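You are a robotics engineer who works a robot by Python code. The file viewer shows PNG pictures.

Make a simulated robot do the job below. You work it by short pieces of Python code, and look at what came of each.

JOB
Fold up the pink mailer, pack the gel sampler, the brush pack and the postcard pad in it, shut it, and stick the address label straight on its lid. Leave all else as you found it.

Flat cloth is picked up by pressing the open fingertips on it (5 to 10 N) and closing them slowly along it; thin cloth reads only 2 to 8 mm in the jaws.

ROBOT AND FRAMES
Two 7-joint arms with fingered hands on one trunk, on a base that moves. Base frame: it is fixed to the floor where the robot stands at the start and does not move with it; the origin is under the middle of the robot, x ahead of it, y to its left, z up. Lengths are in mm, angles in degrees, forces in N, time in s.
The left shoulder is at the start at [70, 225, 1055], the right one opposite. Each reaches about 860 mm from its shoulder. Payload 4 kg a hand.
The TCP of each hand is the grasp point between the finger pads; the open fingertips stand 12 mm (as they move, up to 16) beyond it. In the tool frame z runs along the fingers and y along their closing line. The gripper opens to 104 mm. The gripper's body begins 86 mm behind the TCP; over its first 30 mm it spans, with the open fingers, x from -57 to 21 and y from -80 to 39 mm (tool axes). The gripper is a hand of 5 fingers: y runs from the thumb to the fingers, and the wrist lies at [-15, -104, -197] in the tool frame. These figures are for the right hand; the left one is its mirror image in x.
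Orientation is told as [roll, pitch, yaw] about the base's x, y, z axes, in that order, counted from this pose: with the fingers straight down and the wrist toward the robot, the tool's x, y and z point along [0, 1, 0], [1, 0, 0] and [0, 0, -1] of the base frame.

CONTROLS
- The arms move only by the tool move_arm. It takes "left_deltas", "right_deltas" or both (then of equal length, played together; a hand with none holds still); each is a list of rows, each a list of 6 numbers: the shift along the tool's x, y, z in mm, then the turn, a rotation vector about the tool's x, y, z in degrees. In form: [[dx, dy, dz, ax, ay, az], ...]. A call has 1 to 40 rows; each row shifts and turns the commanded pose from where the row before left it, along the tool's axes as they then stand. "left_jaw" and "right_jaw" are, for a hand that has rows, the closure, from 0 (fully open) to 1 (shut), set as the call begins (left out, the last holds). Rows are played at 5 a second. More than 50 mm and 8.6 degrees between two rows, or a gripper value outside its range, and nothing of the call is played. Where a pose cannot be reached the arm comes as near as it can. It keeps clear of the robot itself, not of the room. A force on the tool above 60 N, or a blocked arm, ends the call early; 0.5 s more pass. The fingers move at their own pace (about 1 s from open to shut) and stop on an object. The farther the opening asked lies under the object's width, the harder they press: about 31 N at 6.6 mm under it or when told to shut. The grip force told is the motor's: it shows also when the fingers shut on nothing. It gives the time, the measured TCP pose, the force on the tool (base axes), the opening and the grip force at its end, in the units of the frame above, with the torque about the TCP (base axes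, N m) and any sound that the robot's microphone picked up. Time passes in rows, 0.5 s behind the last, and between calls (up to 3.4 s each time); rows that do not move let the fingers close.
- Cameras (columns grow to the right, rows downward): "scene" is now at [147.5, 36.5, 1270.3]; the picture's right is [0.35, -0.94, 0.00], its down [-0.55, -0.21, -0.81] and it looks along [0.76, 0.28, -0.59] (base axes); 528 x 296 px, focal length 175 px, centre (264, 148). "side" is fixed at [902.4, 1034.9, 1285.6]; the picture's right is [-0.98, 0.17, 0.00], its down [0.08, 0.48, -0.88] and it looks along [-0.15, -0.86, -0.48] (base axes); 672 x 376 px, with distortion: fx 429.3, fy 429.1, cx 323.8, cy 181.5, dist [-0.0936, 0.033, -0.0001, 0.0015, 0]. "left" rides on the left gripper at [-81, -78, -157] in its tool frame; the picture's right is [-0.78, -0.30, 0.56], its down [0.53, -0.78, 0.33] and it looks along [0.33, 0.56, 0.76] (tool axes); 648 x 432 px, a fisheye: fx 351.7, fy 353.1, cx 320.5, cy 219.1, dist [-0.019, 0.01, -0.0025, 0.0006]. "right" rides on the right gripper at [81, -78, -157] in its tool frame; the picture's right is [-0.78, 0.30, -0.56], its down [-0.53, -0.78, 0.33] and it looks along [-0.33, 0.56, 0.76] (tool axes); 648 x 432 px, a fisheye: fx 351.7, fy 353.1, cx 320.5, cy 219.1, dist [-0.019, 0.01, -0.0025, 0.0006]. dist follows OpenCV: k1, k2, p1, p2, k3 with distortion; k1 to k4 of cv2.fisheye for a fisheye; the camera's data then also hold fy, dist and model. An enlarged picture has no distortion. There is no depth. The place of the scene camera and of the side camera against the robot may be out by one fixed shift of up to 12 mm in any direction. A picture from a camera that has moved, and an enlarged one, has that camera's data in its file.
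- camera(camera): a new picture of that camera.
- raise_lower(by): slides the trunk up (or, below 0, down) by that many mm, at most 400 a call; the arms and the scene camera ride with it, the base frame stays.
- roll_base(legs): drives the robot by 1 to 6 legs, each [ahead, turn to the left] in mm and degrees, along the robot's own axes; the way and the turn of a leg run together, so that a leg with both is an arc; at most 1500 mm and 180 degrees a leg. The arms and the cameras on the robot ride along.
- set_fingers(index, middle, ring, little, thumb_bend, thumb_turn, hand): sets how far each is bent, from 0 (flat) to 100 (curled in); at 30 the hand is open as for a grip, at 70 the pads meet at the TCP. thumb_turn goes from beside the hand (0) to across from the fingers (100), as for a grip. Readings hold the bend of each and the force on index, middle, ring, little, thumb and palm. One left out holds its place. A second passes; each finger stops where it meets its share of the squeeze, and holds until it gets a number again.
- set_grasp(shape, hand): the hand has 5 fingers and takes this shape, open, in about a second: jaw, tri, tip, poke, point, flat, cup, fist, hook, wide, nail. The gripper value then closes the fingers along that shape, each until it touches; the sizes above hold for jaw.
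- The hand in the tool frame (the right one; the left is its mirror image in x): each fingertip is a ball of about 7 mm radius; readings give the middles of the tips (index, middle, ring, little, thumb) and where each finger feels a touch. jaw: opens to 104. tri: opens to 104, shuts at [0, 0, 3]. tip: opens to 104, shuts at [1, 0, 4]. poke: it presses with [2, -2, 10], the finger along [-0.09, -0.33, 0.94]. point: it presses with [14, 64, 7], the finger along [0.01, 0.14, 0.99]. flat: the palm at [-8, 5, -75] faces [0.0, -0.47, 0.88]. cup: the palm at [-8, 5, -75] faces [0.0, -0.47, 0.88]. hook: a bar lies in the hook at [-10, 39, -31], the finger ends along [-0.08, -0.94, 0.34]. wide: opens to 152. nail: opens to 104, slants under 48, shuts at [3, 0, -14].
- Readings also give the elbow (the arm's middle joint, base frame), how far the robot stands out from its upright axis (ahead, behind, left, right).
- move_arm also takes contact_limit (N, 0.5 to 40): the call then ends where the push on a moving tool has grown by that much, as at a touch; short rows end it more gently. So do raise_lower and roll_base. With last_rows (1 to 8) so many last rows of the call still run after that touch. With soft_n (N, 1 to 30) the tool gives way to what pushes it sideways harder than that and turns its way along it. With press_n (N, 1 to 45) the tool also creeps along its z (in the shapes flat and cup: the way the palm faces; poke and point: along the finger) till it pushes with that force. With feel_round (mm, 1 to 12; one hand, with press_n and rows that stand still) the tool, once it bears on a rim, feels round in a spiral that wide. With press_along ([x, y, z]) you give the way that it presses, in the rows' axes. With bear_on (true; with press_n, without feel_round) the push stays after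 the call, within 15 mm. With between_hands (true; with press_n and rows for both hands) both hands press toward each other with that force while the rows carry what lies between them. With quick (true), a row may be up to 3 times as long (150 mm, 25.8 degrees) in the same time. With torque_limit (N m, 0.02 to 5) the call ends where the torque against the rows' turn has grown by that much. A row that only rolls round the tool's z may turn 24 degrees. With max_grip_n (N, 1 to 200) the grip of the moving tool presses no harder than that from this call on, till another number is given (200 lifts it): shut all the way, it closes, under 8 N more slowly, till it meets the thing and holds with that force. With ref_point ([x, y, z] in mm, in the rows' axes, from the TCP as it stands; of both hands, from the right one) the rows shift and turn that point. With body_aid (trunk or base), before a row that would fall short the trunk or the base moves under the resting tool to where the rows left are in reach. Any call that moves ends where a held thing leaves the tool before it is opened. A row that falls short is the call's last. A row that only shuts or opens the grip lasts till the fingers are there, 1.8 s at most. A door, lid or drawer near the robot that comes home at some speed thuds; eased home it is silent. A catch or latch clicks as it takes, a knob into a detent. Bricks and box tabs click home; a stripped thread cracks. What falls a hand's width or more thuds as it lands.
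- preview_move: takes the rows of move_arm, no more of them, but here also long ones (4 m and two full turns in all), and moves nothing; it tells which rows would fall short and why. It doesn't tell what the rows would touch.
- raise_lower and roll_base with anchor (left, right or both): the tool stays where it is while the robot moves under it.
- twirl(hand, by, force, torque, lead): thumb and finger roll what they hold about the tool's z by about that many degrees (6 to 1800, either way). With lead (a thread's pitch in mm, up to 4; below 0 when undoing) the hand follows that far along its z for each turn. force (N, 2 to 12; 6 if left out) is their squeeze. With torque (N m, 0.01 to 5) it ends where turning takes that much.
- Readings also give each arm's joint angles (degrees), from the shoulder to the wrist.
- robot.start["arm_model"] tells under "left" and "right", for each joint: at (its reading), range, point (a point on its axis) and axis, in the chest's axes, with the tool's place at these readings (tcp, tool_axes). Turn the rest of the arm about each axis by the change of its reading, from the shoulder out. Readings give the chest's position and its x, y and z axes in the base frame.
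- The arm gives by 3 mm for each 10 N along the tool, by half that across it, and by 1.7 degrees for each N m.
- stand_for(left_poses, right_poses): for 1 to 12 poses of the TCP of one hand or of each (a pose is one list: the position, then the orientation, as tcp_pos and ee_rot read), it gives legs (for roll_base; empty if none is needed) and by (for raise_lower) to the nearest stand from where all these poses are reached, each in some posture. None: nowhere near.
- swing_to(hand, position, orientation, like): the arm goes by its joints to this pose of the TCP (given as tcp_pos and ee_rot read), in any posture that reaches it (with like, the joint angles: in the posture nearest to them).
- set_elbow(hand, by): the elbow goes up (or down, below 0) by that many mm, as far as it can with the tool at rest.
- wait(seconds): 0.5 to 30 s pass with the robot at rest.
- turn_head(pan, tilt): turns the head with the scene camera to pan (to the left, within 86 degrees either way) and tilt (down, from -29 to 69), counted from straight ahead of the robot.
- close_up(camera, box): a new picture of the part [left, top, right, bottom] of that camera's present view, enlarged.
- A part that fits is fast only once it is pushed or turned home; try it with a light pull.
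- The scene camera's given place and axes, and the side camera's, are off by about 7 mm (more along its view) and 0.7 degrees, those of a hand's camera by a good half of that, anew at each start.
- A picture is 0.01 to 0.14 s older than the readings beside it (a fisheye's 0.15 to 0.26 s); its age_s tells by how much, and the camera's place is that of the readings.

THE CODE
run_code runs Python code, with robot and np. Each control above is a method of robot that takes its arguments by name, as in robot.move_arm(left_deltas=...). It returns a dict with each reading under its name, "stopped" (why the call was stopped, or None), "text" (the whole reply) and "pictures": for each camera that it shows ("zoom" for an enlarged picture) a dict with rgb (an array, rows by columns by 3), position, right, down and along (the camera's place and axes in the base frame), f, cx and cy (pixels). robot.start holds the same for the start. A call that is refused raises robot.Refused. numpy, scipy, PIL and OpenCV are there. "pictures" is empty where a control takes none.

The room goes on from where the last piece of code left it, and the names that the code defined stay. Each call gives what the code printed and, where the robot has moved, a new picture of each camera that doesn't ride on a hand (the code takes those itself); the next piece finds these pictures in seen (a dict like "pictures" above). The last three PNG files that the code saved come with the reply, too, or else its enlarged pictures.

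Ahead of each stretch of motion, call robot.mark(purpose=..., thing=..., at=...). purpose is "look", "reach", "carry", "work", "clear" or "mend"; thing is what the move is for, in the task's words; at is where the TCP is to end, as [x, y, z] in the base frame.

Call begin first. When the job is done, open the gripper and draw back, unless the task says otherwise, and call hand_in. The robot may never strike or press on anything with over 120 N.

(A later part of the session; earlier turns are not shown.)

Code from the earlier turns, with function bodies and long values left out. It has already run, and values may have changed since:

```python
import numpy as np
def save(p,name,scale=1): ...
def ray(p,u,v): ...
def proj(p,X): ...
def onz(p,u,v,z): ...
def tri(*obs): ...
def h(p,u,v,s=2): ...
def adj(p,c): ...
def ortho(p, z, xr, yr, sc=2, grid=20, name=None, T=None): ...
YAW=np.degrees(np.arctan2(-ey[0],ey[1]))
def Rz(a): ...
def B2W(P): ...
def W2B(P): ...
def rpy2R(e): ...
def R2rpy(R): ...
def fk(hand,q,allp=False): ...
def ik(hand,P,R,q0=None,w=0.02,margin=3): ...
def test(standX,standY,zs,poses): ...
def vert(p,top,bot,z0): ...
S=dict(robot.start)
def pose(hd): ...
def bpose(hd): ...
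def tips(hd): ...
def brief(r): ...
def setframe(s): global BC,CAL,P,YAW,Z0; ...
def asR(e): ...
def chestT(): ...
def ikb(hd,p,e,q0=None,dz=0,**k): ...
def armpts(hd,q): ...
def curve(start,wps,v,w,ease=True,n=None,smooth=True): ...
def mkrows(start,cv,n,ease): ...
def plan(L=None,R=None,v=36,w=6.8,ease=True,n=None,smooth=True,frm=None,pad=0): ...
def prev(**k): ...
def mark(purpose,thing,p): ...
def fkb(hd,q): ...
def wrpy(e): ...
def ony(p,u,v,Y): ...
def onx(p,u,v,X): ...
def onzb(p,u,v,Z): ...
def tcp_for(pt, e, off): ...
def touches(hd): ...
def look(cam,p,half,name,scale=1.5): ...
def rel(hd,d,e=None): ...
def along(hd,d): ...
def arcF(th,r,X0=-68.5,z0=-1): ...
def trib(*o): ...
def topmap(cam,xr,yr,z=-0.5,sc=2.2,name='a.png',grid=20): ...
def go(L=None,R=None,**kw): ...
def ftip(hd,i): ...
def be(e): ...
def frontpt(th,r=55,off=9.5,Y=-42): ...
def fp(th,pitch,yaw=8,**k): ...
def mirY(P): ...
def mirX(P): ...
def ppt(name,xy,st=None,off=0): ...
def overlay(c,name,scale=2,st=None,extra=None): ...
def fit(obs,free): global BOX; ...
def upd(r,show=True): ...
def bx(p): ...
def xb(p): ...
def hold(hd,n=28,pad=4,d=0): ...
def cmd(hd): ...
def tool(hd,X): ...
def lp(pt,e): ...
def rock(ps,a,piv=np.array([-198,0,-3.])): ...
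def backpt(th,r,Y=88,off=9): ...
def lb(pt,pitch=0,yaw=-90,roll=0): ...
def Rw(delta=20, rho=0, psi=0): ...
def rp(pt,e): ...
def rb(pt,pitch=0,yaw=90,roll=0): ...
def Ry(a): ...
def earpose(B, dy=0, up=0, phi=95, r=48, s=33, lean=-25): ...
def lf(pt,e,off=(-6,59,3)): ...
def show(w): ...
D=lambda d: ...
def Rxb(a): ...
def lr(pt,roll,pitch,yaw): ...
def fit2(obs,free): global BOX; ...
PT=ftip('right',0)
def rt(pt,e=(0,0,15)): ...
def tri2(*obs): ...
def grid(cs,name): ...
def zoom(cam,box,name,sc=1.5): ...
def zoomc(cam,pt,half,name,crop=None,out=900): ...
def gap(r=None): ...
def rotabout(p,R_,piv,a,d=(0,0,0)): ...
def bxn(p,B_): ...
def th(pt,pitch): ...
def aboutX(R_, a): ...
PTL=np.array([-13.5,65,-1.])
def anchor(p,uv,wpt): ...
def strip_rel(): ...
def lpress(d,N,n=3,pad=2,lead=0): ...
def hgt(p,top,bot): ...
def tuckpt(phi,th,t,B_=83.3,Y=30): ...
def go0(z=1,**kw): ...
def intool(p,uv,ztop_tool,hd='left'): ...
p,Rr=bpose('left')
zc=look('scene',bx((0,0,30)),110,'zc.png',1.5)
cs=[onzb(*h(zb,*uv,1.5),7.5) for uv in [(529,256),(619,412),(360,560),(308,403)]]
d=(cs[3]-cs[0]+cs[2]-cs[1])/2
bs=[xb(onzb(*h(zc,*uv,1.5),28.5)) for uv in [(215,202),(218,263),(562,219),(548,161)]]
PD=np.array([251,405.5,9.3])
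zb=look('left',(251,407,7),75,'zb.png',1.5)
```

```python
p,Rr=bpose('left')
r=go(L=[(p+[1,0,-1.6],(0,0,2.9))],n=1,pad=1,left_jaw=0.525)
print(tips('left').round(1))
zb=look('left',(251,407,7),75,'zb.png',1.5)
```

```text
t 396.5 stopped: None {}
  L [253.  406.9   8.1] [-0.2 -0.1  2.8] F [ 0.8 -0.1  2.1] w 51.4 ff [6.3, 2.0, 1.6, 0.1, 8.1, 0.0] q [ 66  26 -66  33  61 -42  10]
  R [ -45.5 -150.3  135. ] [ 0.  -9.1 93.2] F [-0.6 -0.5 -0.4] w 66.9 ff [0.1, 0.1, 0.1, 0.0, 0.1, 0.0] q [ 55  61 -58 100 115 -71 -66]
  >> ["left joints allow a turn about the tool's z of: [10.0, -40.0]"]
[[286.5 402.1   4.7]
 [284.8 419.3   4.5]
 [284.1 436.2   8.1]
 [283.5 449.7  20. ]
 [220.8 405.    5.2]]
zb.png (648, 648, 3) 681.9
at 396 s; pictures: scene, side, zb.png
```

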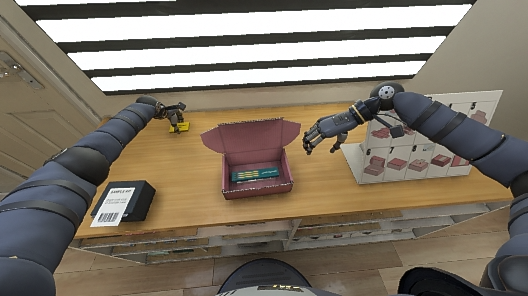

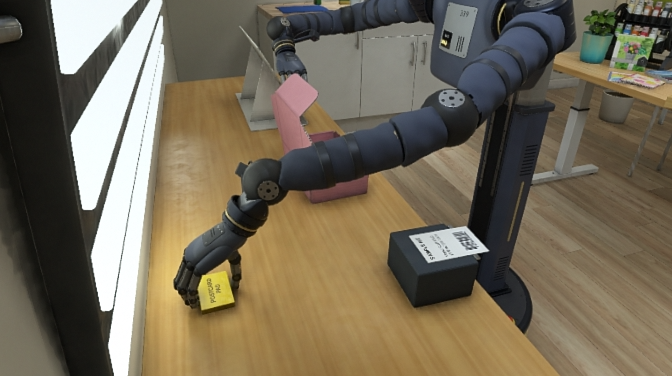

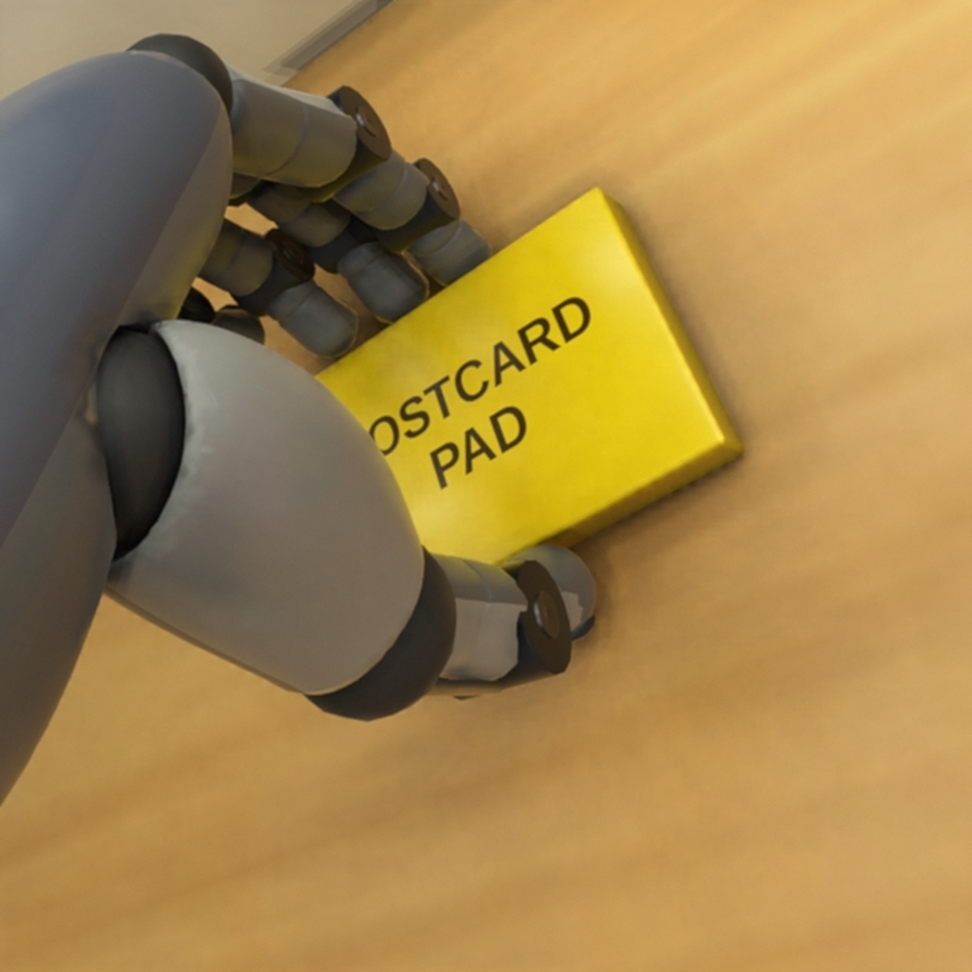

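```python
p,Rr=bpose('left')
mark('carry','postcard pad',bx((7,0,40)))
e=be((0,0,0))
r=go(L=[(p+[-8,0,20],Rr),((150,392,50),(0,0,3)),((25,355,92),(0,0,3)),((-58,280,116),(0,0,3)),(bx((-12,110,116)),e),(bx((-1,5,100)),e),(bx((4,0,72)),e)],n=20)
zb=look('left',bx((5,0,40)),110,'zb.png',1.5)
zc=look('scene',bx((0,0,50)),110,'zc.png',1.5)
```

```text
t 400.9 stopped: None {}
  L [-49.9  62.9  69. ] [ 0.4 -0.1  3.6] F [-0.5 -0.3 -0.1] w 50.0 ff [1.8, 0.9, 0.2, 0.0, 3.3, 0.1] q [  58   18  -81  115   23 -101   88]
  R [ -45.  -150.2  134.9] [ 0.  -9.1 93.2] F [0.1 0.4 0.1] w 66.9 ff [0.1, 0.0, 0.0, 0.1, 0.0, 0.0] q [ 55  61 -58 100 115 -71 -65]
  >> ["left joints allow a turn about the tool's z of: [250.0, -80.0]"]
zb.png (648, 648, 3) 498.1
zc.png (296, 528, 3) 825.2
at 401 s; pictures: scene, side, zb.png, zc.png
```

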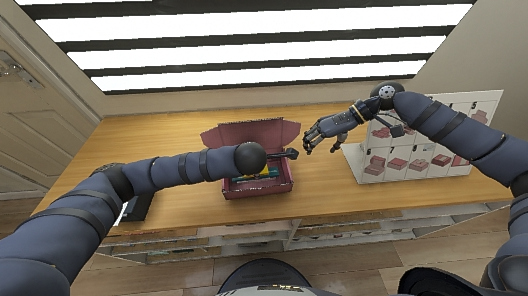

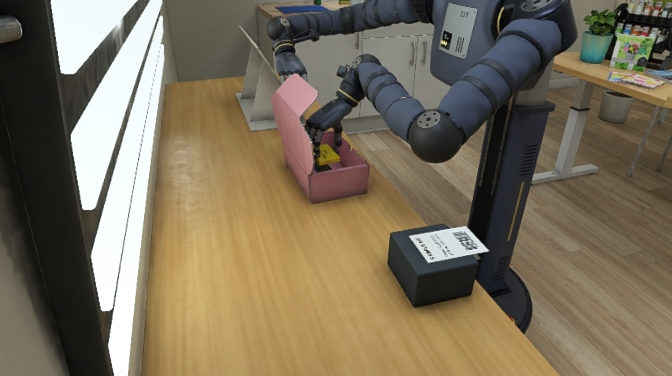

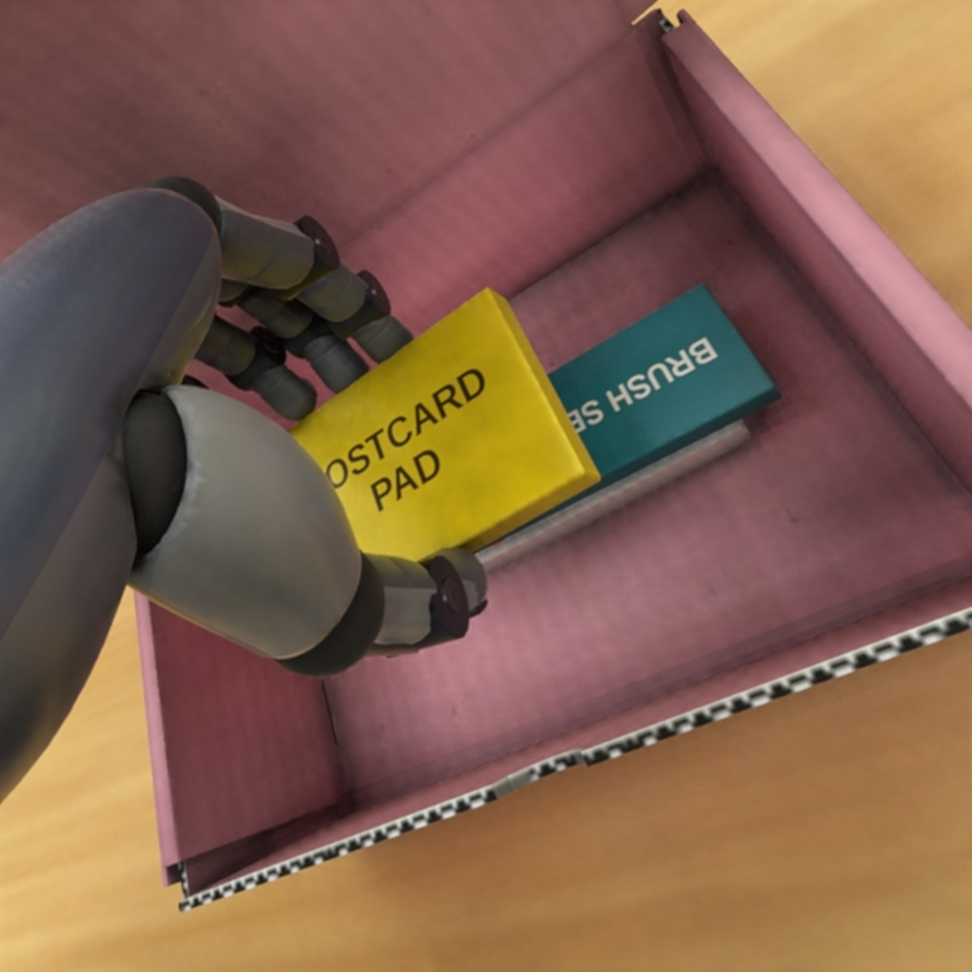

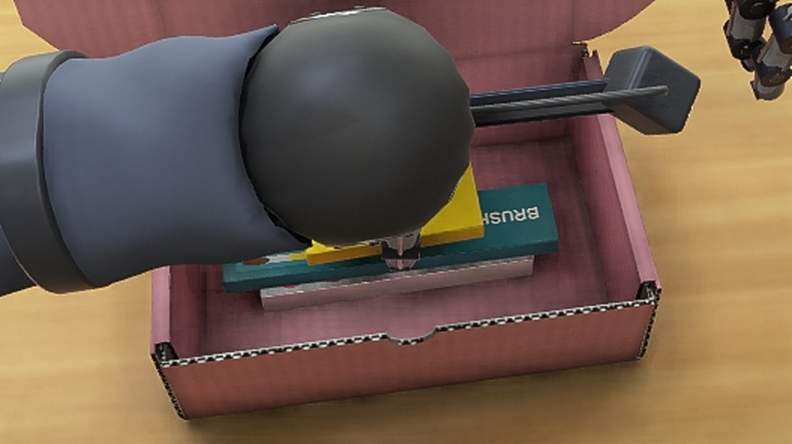

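```python
r=go(L=[(bx((6.5,0,50)),e),(bx((7,0,39.8)),e)],n=4)
zb=look('left',bx((5,0,35)),110,'zb.png',1.5)
zc=look('scene',bx((0,0,50)),110,'zc.png',1.5)
```

```text
t 402.8 stopped: None {}
  L [-44.9  63.5  38.3] [-0.2 -0.1  3.6] F [ 1.5 -0.3  2.2] w 50.0 ff [2.1, 1.2, 0.9, 0.0, 3.1, 0.0] q [ 55  20 -83 112  20 -97  88]
  R [ -45.3 -150.2  135. ] [ 0.  -9.1 93.2] F [ 0.1 -0.6 -0.4] w 66.9 ff [0.0, 0.1, 0.1, 0.1, 0.0, 0.0] q [ 55  61 -58 100 115 -71 -65]
  >> ["left joints allow a turn about the tool's z of: [250.0, -80.0]"]
zb.png (648, 648, 3) 434.1
zc.png (296, 528, 3) 825.2
at 403 s; pictures: scene, side, zb.png, zc.png
```

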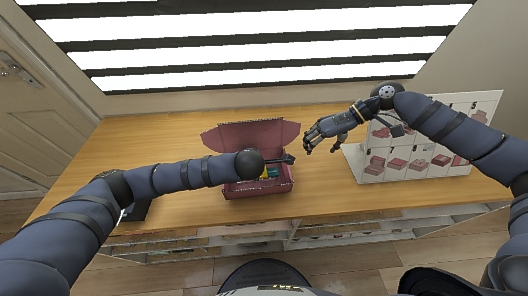

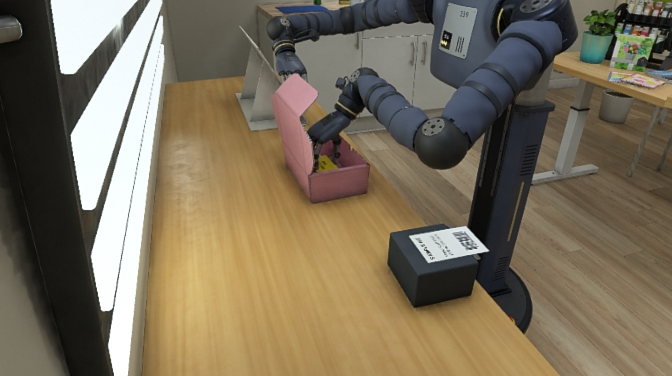

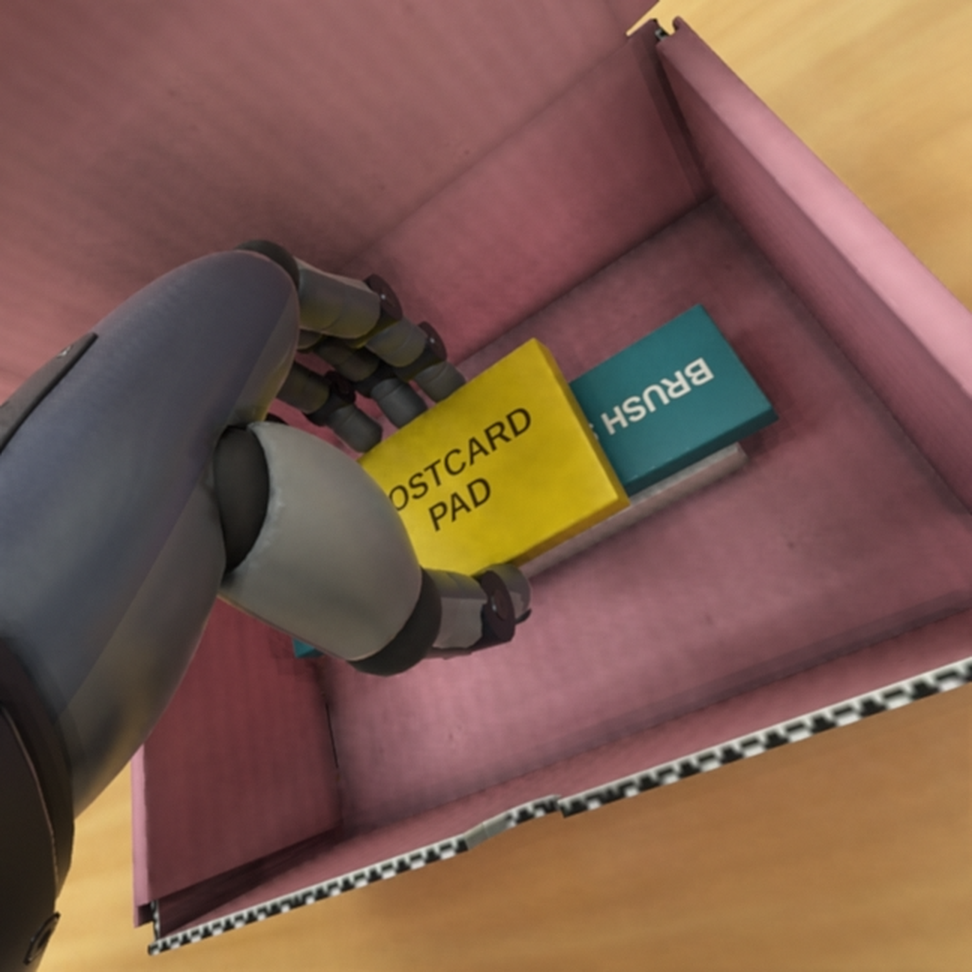

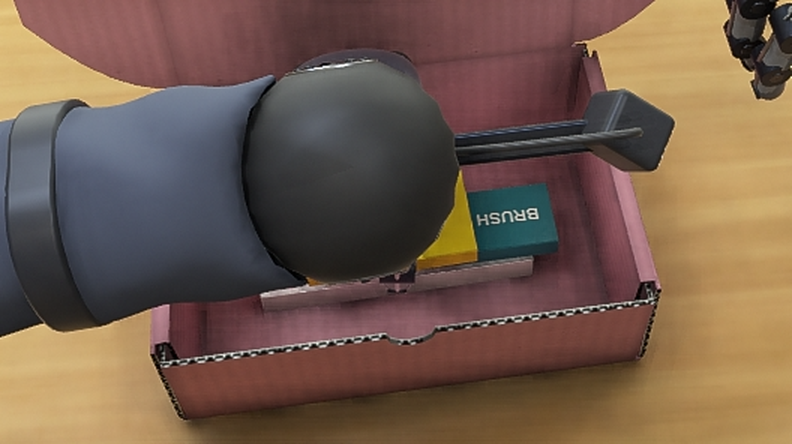

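```python
z1=look('scene',(-20,-330,140),200,'z1.png',2)
z2=look('side',(0,-250,150),220,'z2.png',1.5)
z3=look('right',bx((70,-120,130)),130,'z3.png',1.5)
print(PT,PTL); print([k for k in S])
```

```text
z1.png (296, 528, 3) 504.8
z2.png (378, 672, 3) 1089.6
z3.png (648, 648, 3) 531.1
[14.5 62.4 -0.1] [-13.5  65.   -1. ]
['stopped', 'text', 'time', 'left_tcp_pos', 'left_ee_rot', 'left_contact_force', 'left_wrist_torque', 'left_width', 'left_grasp_force', 'left_shape', 'left_bend', 'left_finger forces', 'left_fingertips', 'left_joint angles', 'left_elbow', 'right_tcp_pos', 'right_ee_rot', 'right_contact_force', 'right_wrist_torque', 'right_width', 'right_grasp_force', 'right_shape', 'right_bend', 'right_finger forces', 'right_fingertips', 'right_joint angles', 'right_elbow', 'trunk travel left (down, up)', 'robot x, y, heading', 'stands out', 'chest position', 'chest axes', 'head pan, tilt', 'pictures', 'arm_model', "left joints allow a turn about the tool's z of", "right joints allow a turn about the tool's z of", 'left_mean force', 'left_still pressing with', 'right_mean force', 'right_still pressing with', 'stopped in row 3 (right hand)', 'right hand out of reach, approached as far as the arm can', 'stopped in row 2 (left hand)', 'stopped in row 3 (left hand)', 'stopped in row 4 (left hand)', 'heard', 'stopped in row 4 (right hand)', 'the left wrist leant on something, up to 7 N', 'the left wrist leant on something, up to 6 N', 'left_touch']
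at 403 s; pictures: z1.png, z2.png, z3.png
```

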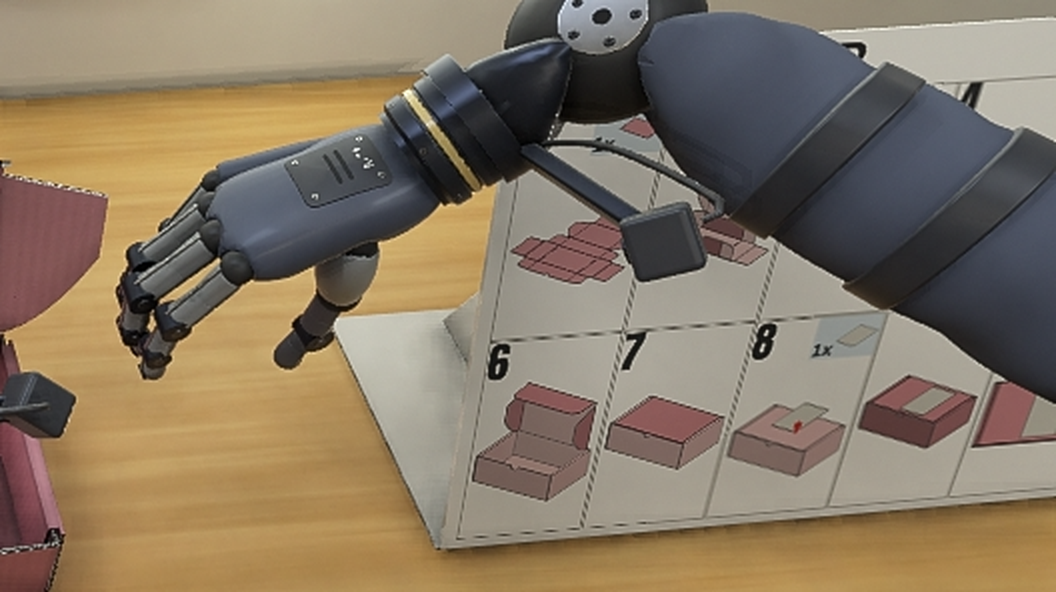

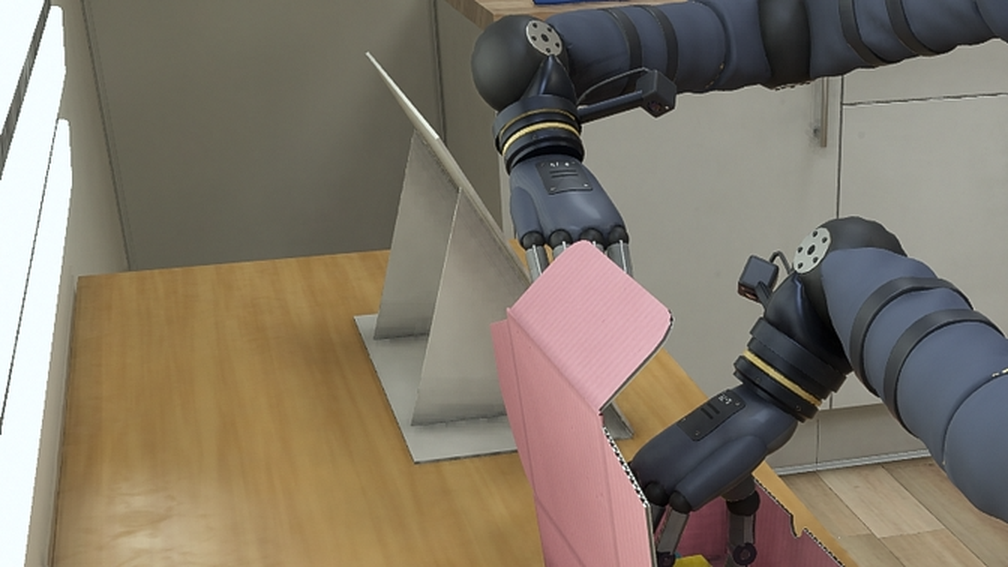

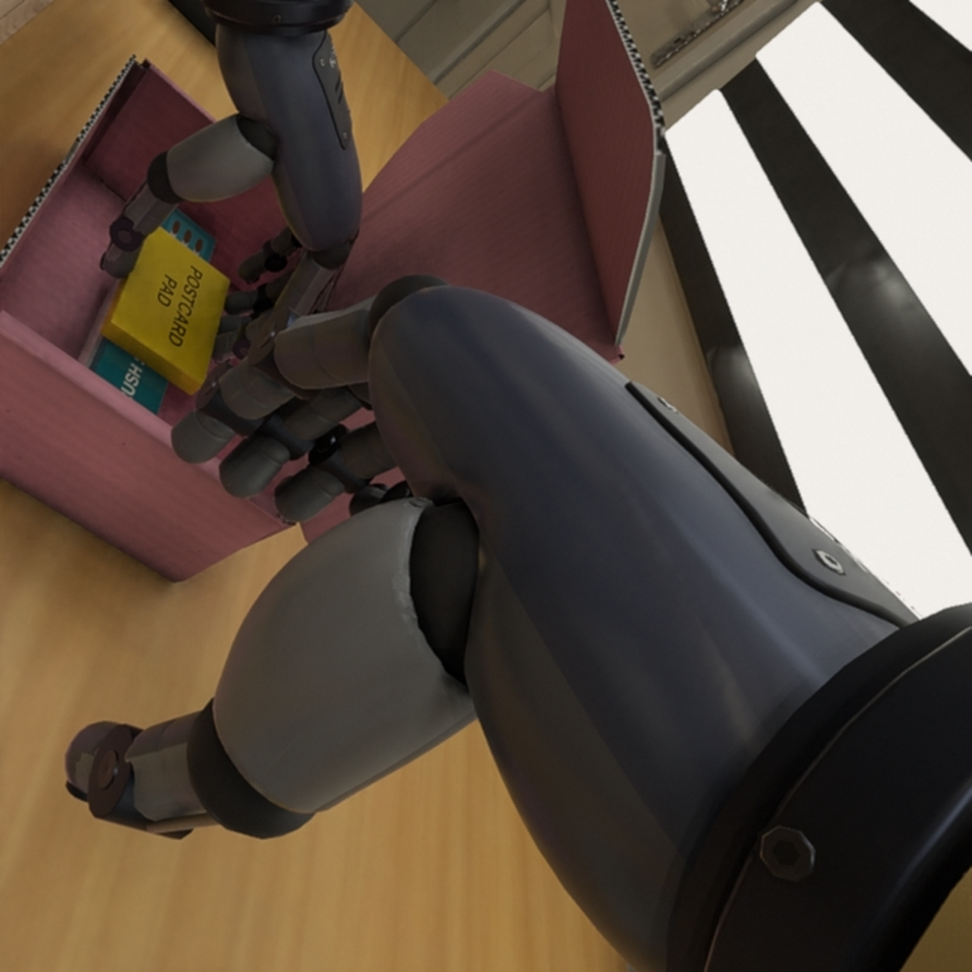

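```python
o,d=ray(*h(z2,438,141,1.5)); o=W2B(o); d=Rz(-YAW)@d
for Y in(-290,-300,-310): print((o+d*(Y-o[1])/d[1]).round(0))
print(onzb(*h(z1,440,548,2),-3).round(0),onzb(*h(z1,335,319,2),0).round(0),onzb(*h(z2,415,462,1.5),-3).round(0),onzb(*h(z2,634,437,1.5),-3).round(0))
BZ=290
def bdist(p):
    a=np.array([-100,0,0.]); u=np.array([0.544,0,1]); L=BZ*np.linalg.norm(u); u/=np.linalg.norm(u)
    t=np.clip((p-a)@u,0,L); q=a+t*u; q[1]=min(p[1],-298); return np.linalg.norm(p-q)
def flap(side,u,d,al,phi=-5.7,off=0):
    H=np.array([76.6,0,71.8]); ph=np.radians(phi); a=np.radians(al)
    U=np.array([-np.sin(ph),0,np.cos(ph)]); N=np.array([-np.cos(ph),0,-np.sin(ph)]); Yv=np.array([0,side,0.])
    return H+u*U+(102+d*np.cos(a)+off*np.sin(a))*Yv+(d*np.sin(a)-off*np.cos(a))*N
for e in [(0,-10,90),(0,-10,80),(0,0,85),(0,-15,75),(0,-20,60)]:
    Rr=be(e)
    for al in (0,50,105):
        tp=bx(flap(-1,70,53,al,off=14 if al==0 else 8.2)); t=tcp_for(tp,Rr,PT)
        w=t+Rr@[-15,-104,-197]; c=t+Rr@[81,-78,-157]
        q,e1,e2=ikb('right',t,Rr)
        print(e,al,tp.round(0),'wr',w.round(0),round(bdist(w)),'cam',round(bdist(c)),q.round(0),round(e1,1))
print(S['right_elbow'],W2B(S['right_elbow']))
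print([ (j['range']) for j in robot.start['arm_model']['right']['joints']] if 'joints' in robot.start['arm_model']['right'] else robot.start['arm_model']['right'])
```

```text
[  42. -290.  259.]
[  40. -300.  257.]
[  39. -310.  255.]
[-102. -303.   -3.] [  84. -302.    0.] [  81. -300.   -3.] [-109. -299.   -3.]
(0, -10, 90) 0 [ 53. -85. 140.] wr [  95. -280.  305.] 44 cam 62 [ 65.  42. -60.  68. 114. -81. -76.] 0.0
(0, -10, 90) 50 [  4. -75. 145.] wr [  45. -271.  310.] 36 cam 105 [ 61.  50. -60.  84. 114. -76. -69.] 0.0
(0, -10, 90) 105 [-17. -30. 147.] wr [  24. -226.  312.] 82 cam 147 [ 60.  49. -61.  92. 111. -71. -62.] 0.0
(0, -10, 80) 0 [ 53. -85. 140.] wr [  60. -285.  305.] 20 cam 89 [ 61.  48. -60.  79. 112. -71. -65.] 0.0
(0, -10, 80) 50 [  4. -75. 145.] wr [  10. -275.  310.] 56 cam 133 [ 58.  55. -59.  93. 111. -66. -59.] 0.0
(0, -10, 80) 105 [-17. -30. 147.] wr [ -10. -230.  312.] 98 cam 174 [ 57.  54. -61. 100. 107. -62. -50.] 0.0
(0, 0, 85) 0 [ 53. -85. 140.] wr [  78. -252.  337.] 69 cam 102 [ 68.  44. -64.  77. 105. -78. -63.] 0.0
(0, 0, 85) 50 [  4. -75. 145.] wr [  29. -242.  342.] 82 cam 143 [ 65.  51. -63.  91. 104. -75. -55.] 0.0
(0, 0, 85) 105 [-17. -30. 147.] wr [   8. -197.  344.] 125 cam 186 [ 65.  49. -64.  98. 101. -72. -47.] 0.0
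(0, -15, 75) 0 [ 53. -85. 140.] wr [  40. -298.  287.] 14 cam 93 [ 57.  52. -57.  82. 115. -64. -64.] 0.0
(0, -15, 75) 50 [  4. -75. 145.] wr [ -10. -288.  292.] 61 cam 137 [ 53.  59. -57.  96. 114. -59. -59.] 0.0
(0, -15, 75) 105 [-17. -30. 147.] wr [ -30. -243.  294.] 96 cam 178 [ 53.  58. -59. 104. 108. -54. -50.] 0.0
(0, -20, 60) 0 [ 53. -85. 140.] wr [ -20. -298.  268.] 58 cam 130 [ 49.  60. -57.  96. 112. -44. -52.] 0.0
(0, -20, 60) 50 [  4. -75. 145.] wr [ -70. -288.  273.] 104 cam 174 [ 46.  68. -58. 108. 110. -38. -47.] 0.0
(0, -20, 60) 105 [-17. -30. 147.] wr [ -91. -243.  275.] 135 cam 215 [ 45.  65. -59. 116.  96. -36. -32.] 0.0
[575.0, -453.2, 1065.7] [-289.26 -439.38  302.42]
{'at': [111.39, 8.93, -78.8, 92.89, -105.14, 99.18, -98.77], 'range': [[-66.0, 170.0], [-23.0, 147.0], [-147.0, 147.0], [2.0, 144.0], [-164.0, 164.0], [-115.0, 115.0], [-172.0, 172.0]], 'point': [[69.8, -155.2, 0.0], [69.8, -225.2, 0.0], [160.9, -240.6, 35.7], [374.8, -257.1, 123.7], [395.7, -162.5, 152.8], [400.8, 43.2, 198.7], [433.9, 43.2, 154.8]], 'axis': [[0.0, -1.0, -0.0002], [0.3648, 0.0002, -0.9311], [0.9198, -0.1554, 0.3603], [-0.3859, -0.1921, 0.9023], [0.0245, 0.9756, 0.2182], [-0.7894, 0.1528, -0.5946], [0.6016, -0.0001, -0.7988]], 'slides': [False, False, False, False, False, False, False], 'tcp': [505.3, 58.2, 1.5], 'tool_axes': [[0.0003, 1.0, 0.0002], [1.0, -0.0003, -0.0002], [-0.0002, 0.0002, -1.0]]}
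at 403 s; pictures: none, as the robot has not moved
```

```python
BZ=258
def simflap(path,mu,both=False,phi0=-5.7,al0=0,almax0=0,phimax0=-5.7,verbose=True):
    # quasi-static: ball (r 7) on flap face, viscous relaxation with dry friction at creases
    phi,al=phi0,al0; pm,am=phimax0,almax0; anchor=None; out=[]; kc=2.0; nh=2 if both else 1
    for c in path:
        for it in range(120):
            o=flap(-1,0,0,al,phi); U=flap(-1,1,0,al,phi)-o; Dv=flap(-1,0,1,al,phi)-o; No=flap(-1,0,0,al,phi,1)-o
            u,d,g=(c-o)@U,(c-o)@Dv,(c-o)@No
            fn=max(0,8.2-g)*kc; F=-No*fn
            if fn>0:
                if anchor is None: anchor=np.array([u,d])
                ft=kc*(np.array([u,d])-anchor); m=np.linalg.norm(ft)
                if m>mu*fn: ft*=mu*fn/m; anchor=np.array([u,d])-ft/kc
                F=F+ft[0]*U+ft[1]*Dv
            else: anchor=None
            P=lambda a,p:flap(-1,u,d,a,p,1.2)
            Ta=F@(P(al+.01,phi)-P(al,phi))/np.radians(.01); Tp=nh*F@(P(al,phi+.01)-P(al,phi))/np.radians(.01)
            am=max(am,al); pm=max(pm,phi)
            na=Ta-126*0.023*(al-0.52*am); npp=Tp-204*0.023*((phi+5.7)-0.52*(pm+5.7))
            dz=lambda x,t:np.sign(x)*max(0,abs(x)-t)
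            da=dz(na,31)*0.002; dp=dz(npp,51)*0.001/nh
            al+=da; phi+=dp
            if abs(da)+abs(dp)<2e-3 and it>2: break
        out.append([phi,al,u,d,*F])
    return np.array(out)
def sweep(u0,u1,d0,d1,a1=105,n=60,ph=lambda s:-5.7):
    return [flap(-1,u0+(u1-u0)*s,d0+(d1-d0)*s,-5+(a1+5)*s,ph(s),8.2) for s in np.linspace(0,1,n)]
np.set_printoptions(suppress=True,linewidth=150)
for nm,pa in [('A',sweep(70,66,56,48)),('B',sweep(70,66,56,50,ph=lambda s:-5.7+8*min(1,3*s)))]:
    for mu in(0.2,0.4,0.9):
        o=simflap(pa,mu); print(nm,mu,'phi max %.1f end %.1f al end %.1f d range %.0f %.0f Fx min %.2f'%(o[:,0].max(),o[-1,0],o[-1,1],o[:,3].min(),o[:,3].max(),o[:,4].min()))
print(o[::6].round(1))
```

```text
A 0.2 phi max 37.5 end 37.5 al end 23.9 d range -8 56 Fx min -1.41
A 0.4 phi max 37.7 end 37.7 al end 27.1 d range -9 56 Fx min -1.46
A 0.9 phi max 7.1 end 2.0 al end 105.1 d range 39 56 Fx min -0.82
B 0.2 phi max 23.8 end 15.0 al end 108.0 d range 25 56 Fx min -1.40
B 0.4 phi max 13.3 end 11.0 al end 105.7 d range 39 56 Fx min -1.04
B 0.9 phi max 9.1 end 5.9 al end 104.0 d range 46 56 Fx min -0.73
[[-5.7  0.  70.  55.1 -0.  -0.   0. ]
 [-2.9  5.3 69.6 55.5 -0.7  0.5 -0.5]
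 [ 1.5 14.  69.5 54.5 -0.7  1.1 -0.1]
 [ 5.4 23.5 69.9 52.9 -0.7  1.5  0.2]
 [ 7.7 33.1 70.7 50.6 -0.7  2.   0.4]
 [ 8.9 43.6 71.6 48.  -0.4  2.6  0.5]
 [ 8.2 56.5 71.6 46.9  0.4  3.1 -0.1]
 [ 7.2 69.4 71.  46.6  1.2  3.4 -1. ]
 [ 6.7 81.9 70.4 46.3  1.9  3.5 -1.7]
 [ 6.2 94.  69.7 46.1  2.4  3.4 -2.3]]
at 403 s; pictures: none, as the robot has not moved
```

```python
for u0,u1,d0,d1,le,k in [(62,58,56,50,8,3),(62,58,56,50,11,3),(60,56,56,48,12,3),(62,58,57,46,14,3),(60,50,56,44,12,3),(62,58,56,48,12,2.2)]:
    pa=sweep(u0,u1,d0,d1,n=50,ph=lambda s:-5.7+le*min(1,k*s))
    for mu in(0.2,0.4,0.9):
        o=simflap(pa,mu); print((u0,u1,d0,d1,le,k),mu,'phi max %.1f end %.1f al end %.1f d range %.0f %.0f uend %.0f'%(o[:,0].max(),o[-1,0],o[-1,1],o[:,3].min(),o[:,3].max(),o[-1,2]))
```

```text
(62, 58, 56, 50, 8, 3) 0.2 phi max 14.4 end 12.5 al end 105.9 d range 38 56 uend 66
(62, 58, 56, 50, 8, 3) 0.4 phi max 10.7 end 9.1 al end 104.7 d range 43 56 uend 64
(62, 58, 56, 50, 8, 3) 0.9 phi max 7.8 end 5.3 al end 103.7 d range 47 56 uend 61
(62, 58, 56, 50, 11, 3) 0.2 phi max 13.9 end 12.6 al end 104.9 d range 42 56 uend 64
(62, 58, 56, 50, 11, 3) 0.4 phi max 11.4 end 10.1 al end 104.2 d range 45 56 uend 62
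(62, 58, 56, 50, 11, 3) 0.9 phi max 9.0 end 7.0 al end 103.4 d range 48 56 uend 60
(60, 56, 56, 48, 12, 3) 0.2 phi max 12.9 end 11.7 al end 104.1 d range 43 56 uend 60
(60, 56, 56, 48, 12, 3) 0.4 phi max 10.9 end 9.6 al end 103.6 d range 45 56 uend 59
(60, 56, 56, 48, 12, 3) 0.9 phi max 9.0 end 7.0 al end 103.0 d range 48 56 uend 57
(62, 58, 57, 46, 14, 3) 0.2 phi max 13.7 end 12.2 al end 103.6 d range 42 56 uend 61
(62, 58, 57, 46, 14, 3) 0.4 phi max 11.8 end 10.2 al end 103.1 d range 44 56 uend 60
(62, 58, 57, 46, 14, 3) 0.9 phi max 10.0 end 7.7 al end 102.5 d range 47 56 uend 58
(60, 50, 56, 44, 12, 3) 0.2 phi max 12.9 end 11.8 al end 103.6 d range 39 55 uend 54
(60, 50, 56, 44, 12, 3) 0.4 phi max 11.2 end 10.3 al end 103.3 d range 41 55 uend 53
(60, 50, 56, 44, 12, 3) 0.9 phi max 9.7 end 8.5 al end 102.9 d range 42 55 uend 52
(62, 58, 56, 48, 12, 2.2) 0.2 phi max 14.3 end 12.8 al end 104.5 d range 41 56 uend 63
(62, 58, 56, 48, 12, 2.2) 0.4 phi max 11.8 end 10.3 al end 103.8 d range 44 56 uend 61
(62, 58, 56, 48, 12, 2.2) 0.9 phi max 9.4 end 7.3 al end 103.0 d range 47 56 uend 59
at 403 s; pictures: none, as the robot has not moved
```

```python
eR=be((0,-2,84))
tR=tcp_for(bx((68,-186,134)),eR,PT)
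mark('reach','right dust flap of the mailer',tR)
r=robot.set_grasp(shape='point',hand='right'); upd(r)
print(S['right_fingertips'])
p,Rr=bpose('left')
rows=plan(L=[(bx((5.5,0,13)),be((0,0,0)))],n=4)['left_deltas']
rr=plan(R=[(tR+[-55,-2,0],be((0,-6,88))),(tR,eR)],n=7)['right_deltas']
r=robot.move_arm(left_deltas=[[0]*6]*3+rows,right_deltas=rr,left_jaw=0.35); upd(r)
print(xb(tips('left')).round(1)); print(xb(tips('right')).round(1))
z3=look('right',bx((80,-140,130)),110,'z3.png',1.5)
zb=look('left',bx((5,0,20)),110,'zb.png',1.5)
zc=look('scene',bx((40,-100,100)),130,'zc.png',2)
```

```text
t 404.4 stopped: None {}
  L [-45.2  63.5  38.3] [-0.1  0.   3.6] F [1.2 0.  1.3] w 50.0 ff [2.0, 1.3, 0.8, 0.0, 3.2, 0.0] q [ 55  20 -83 112  20 -97  88]
  R [ -45.3 -150.3  135. ] [ 0.  -9.1 92.9] F [-0.1  0.2 -0.5] w 0.0 ff [0.1, 0.1, 0.1, 0.0, 0.1, 0.0] q [ 55  61 -58 100 115 -71 -65]
[[13.1, 67.0, -1.7], [-9.0, -7.6, -52.2], [-25.1, -11.2, -55.7], [-38.5, -10.3, -60.6], [18.6, 31.2, -25.9]]
t 406.3 stopped: None {}
  L [-48.6  65.8  15.1] [-0.2  0.   3.6] F [ 0.2  0.6 -0.2] w 70.9 ff [0.0, 0.1, 0.0, 0.1, 0.0, 0.1] q [ 52  20 -85 110  17 -94  88]
  R [  37.  -180.1  132.4] [ 0.  -2.  87.8] F [ 0.2 -0.6  0. ] w 0.0 ff [0.0, 0.0, 0.0, 0.1, 0.0, 0.0] q [ 62  51 -59  82 107 -78 -65]
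[[ 45.7  -4.6  10.6]
 [ 46.   11.9  11.2]
 [ 46.1  28.8  14.9]
 [ 46.3  43.4  26.6]
 [-36.7   1.   12.3]]
[[  66.9 -184.7  134.6]
 [  84.5 -259.4  189.1]
 [  99.4 -263.3  194.8]
 [ 110.4 -265.8  199.1]
 [  59.7 -217.3  160.5]]
z3.png (648, 648, 3) 586.5
zb.png (648, 648, 3) 414.5
zc.png (296, 528, 3) 689.9
at 406 s; pictures: scene, side, z3.png, zb.png, zc.png
```

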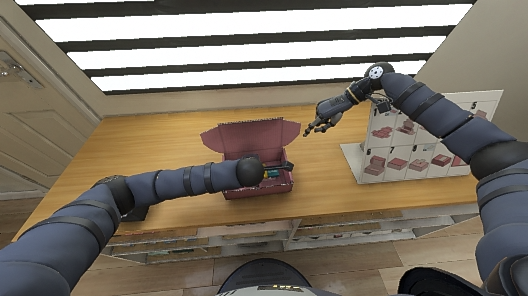

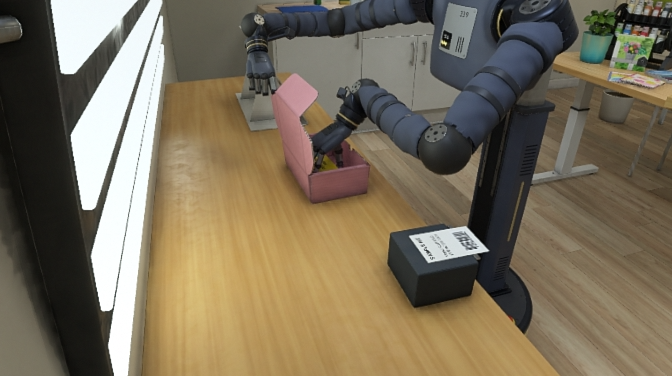

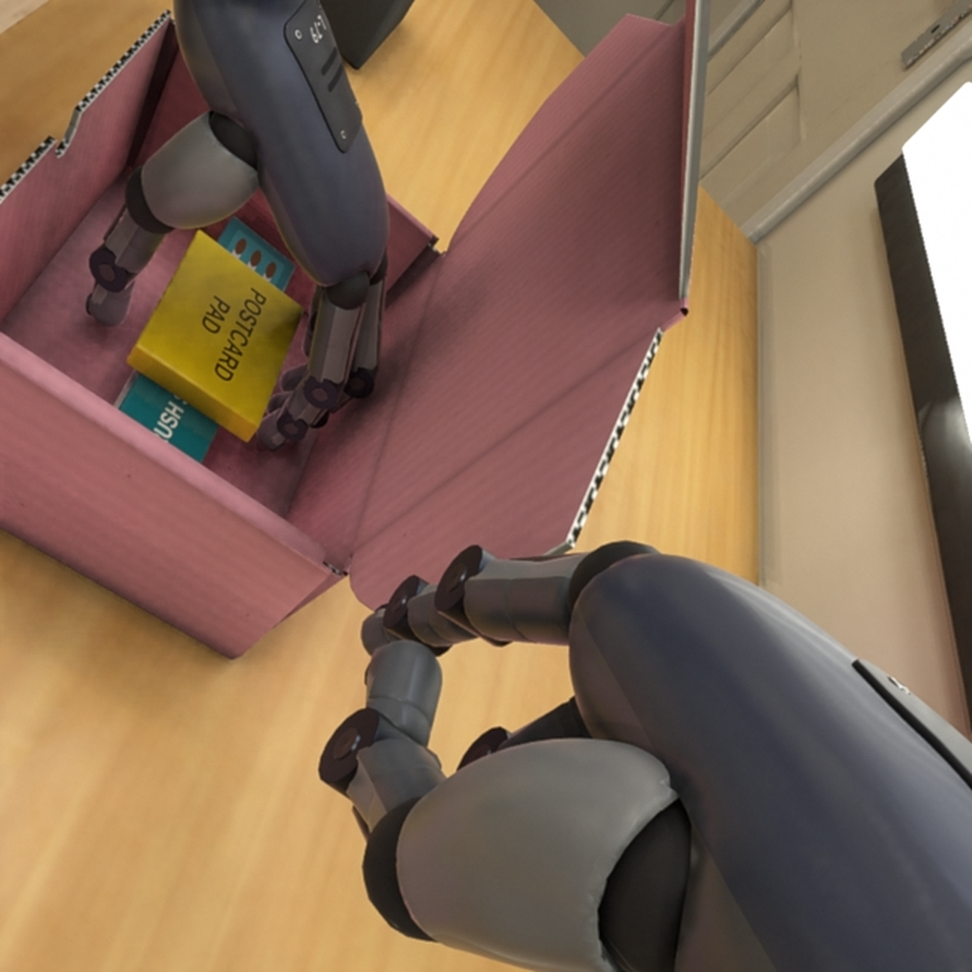

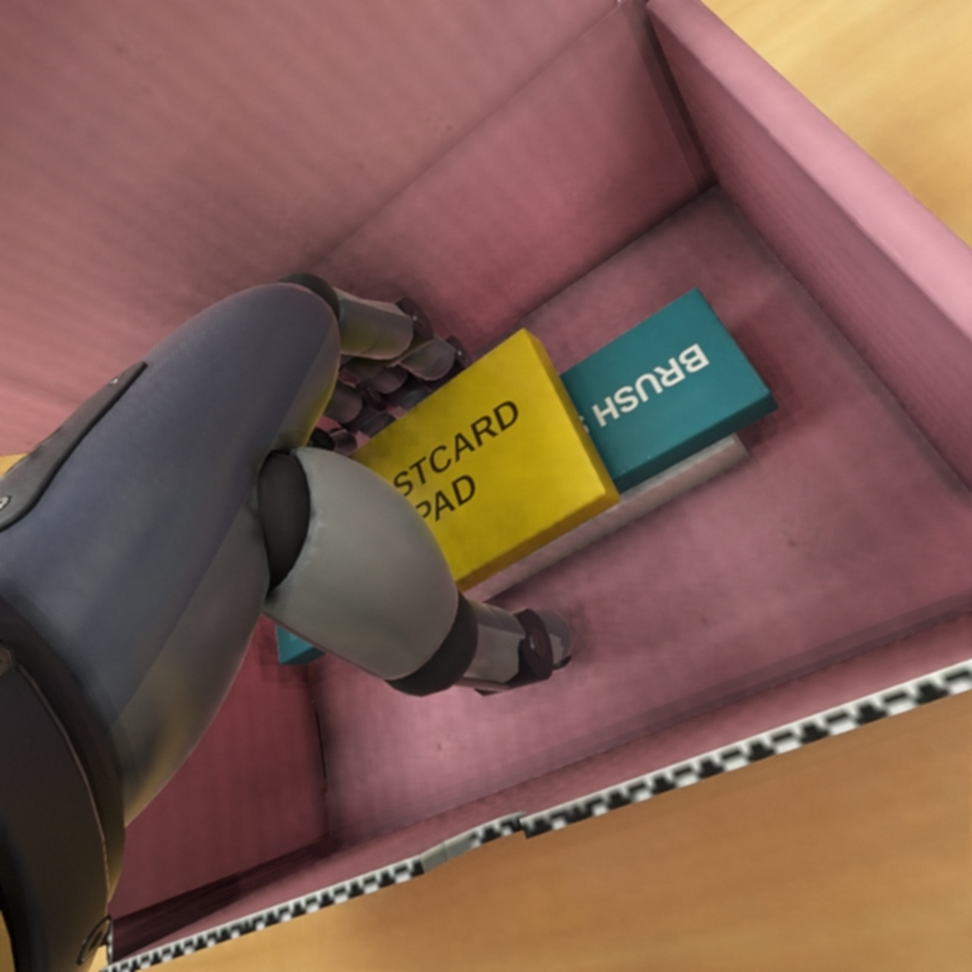

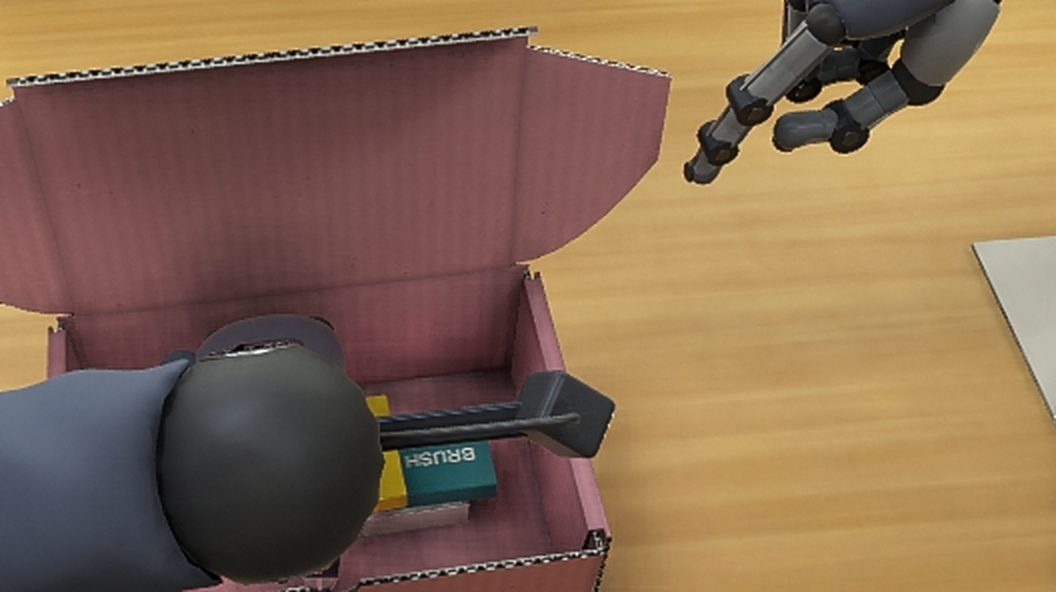

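```python
pt,res=tri2(h(z3,571,544,1.5),h(zc,669,75,2)); print(xb(pt).round(1),res,'model',flap(-1,103.5,63,-2).round(1))
pt,res=tri2(h(z3,661,331,1.5),h(zc,530,48,2)); print(xb(pt).round(1),res,'model',flap(-1,127.5,0,-2).round(1))
pt,res=tri2(h(z3,381,632,1.5),h(zc,700,170,2)); print('tip',xb(pt).round(1),res,xb(tips('right')[0]).round(1),S['right_fingertips'][0])
```

```text
[  87.8 -164.7  174.5] [2.3, 2.3] model [  89.1 -165.   174.6]
[  89.1 -103.4  197.2] [1.8, 1.8] model [  89.3 -102.   198.7]
tip [  67.8 -180.7  133.1] [3.8, 3.8] [  66.9 -184.7  134.6] [14.7, 63.5, 0.0]
at 406 s; pictures: none, as the robot has not moved
```

```python
mark('work','mailer floor (hold it down)',bpose('left')[0]-[0,0,4])
r=hold('left',12,pad=4,d=3)
def swp(side,s,u0=62,u1=58,d0=56,d1=48,le=11,k=3,a1=106,ph0=-5.7,a0=-5):
    return flap(side,u0+(u1-u0)*s,d0+(d1-d0)*s,a0+(a1-a0)*s,ph0+le*min(1,k*s),8.2)
CR=np.array([0,-3.,0])
def Rw(tip,e): Rr=be(e); return (tcp_for(bx(np.array(tip,float)+CR),Rr,PT),Rr)
ee=lambda s:(0,-2-10*s,84-4*s)
wp=[Rw((90,-181,133),ee(0)),Rw((100,-168,133),ee(0)),Rw((98,-158,133),ee(0))]+[Rw(swp(-1,s),ee(s)) for s in (0.05,0.15,0.25,0.35,0.45)]
print([swp(-1,s).round(0) for s in (0,0.05,0.15,0.25,0.35,0.45,.6,.8,1)])
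mark('work','right dust flap of the mailer',Rw(swp(-1,1),ee(1))[0])
r=go(R=wp,n=11)
z3=look('right',bx((50,-130,130)),110,'z3.png',1.5)
zc=look('scene',bx((40,-100,100)),130,'zc.png',2)
zs=look('side',bx((30,0,110)),150,'zs.png',1.5)
```

```text
t 407.8 stopped: None {}
  L [-47.9  65.8  11.3] [-0.5 -0.2  3.5] F [-0.8  1.1 11.2] w 55.4 ff [8.2, 0.7, 0.0, 0.0, 2.6, 0.1] q [ 52  20 -85 110  16 -93  88]
  R [  36.4 -180.4  132.4] [-0.1 -2.  87.7] F [ 0.5 -0.1  0. ] w 0.0 ff [0.0, 0.0, 0.1, 0.0, 0.0, 0.0] q [ 62  51 -59  82 107 -78 -65]
  >> ["left joints allow a turn about the tool's z of: [240.0, -90.0]"]
[array([  96., -157.,  132.]), array([  89., -158.,  133.]), array([  74., -157.,  133.]), array([  61., -155.,  132.]), array([  48., -151.,  130.]), array([  40., -145.,  129.]), array([  30., -134.,  127.]), array([  23., -116.,  126.]), array([ 23., -97., 125.])]
t 410.5 stopped: None {}
  L [-48.6  64.6  10. ] [-0.5 -0.3  3.4] F [-2.5 -0.7 11.8] w 59.6 ff [6.9, 1.4, 0.0, 0.1, 3.5, 0.1] q [ 52  20 -85 110  16 -93  88]
  R [   6.7 -143.1  121.6] [ 0.3 -6.5 85.4] F [ 2.4 -0.1  0.3] w 96.1 ff [2.4, 0.1, 0.0, 0.0, 0.0, 0.1] q [ 57  54 -59  92 108 -69 -59]
  >> ["right joints allow a turn about the tool's z of: [200.0, -130.0]"]
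z3.png (648, 648, 3) 523.3
zc.png (296, 528, 3) 690.8
zs.png (378, 672, 3) 1292.6
at 411 s; pictures: scene, side, z3.png, zc.png, zs.png
```

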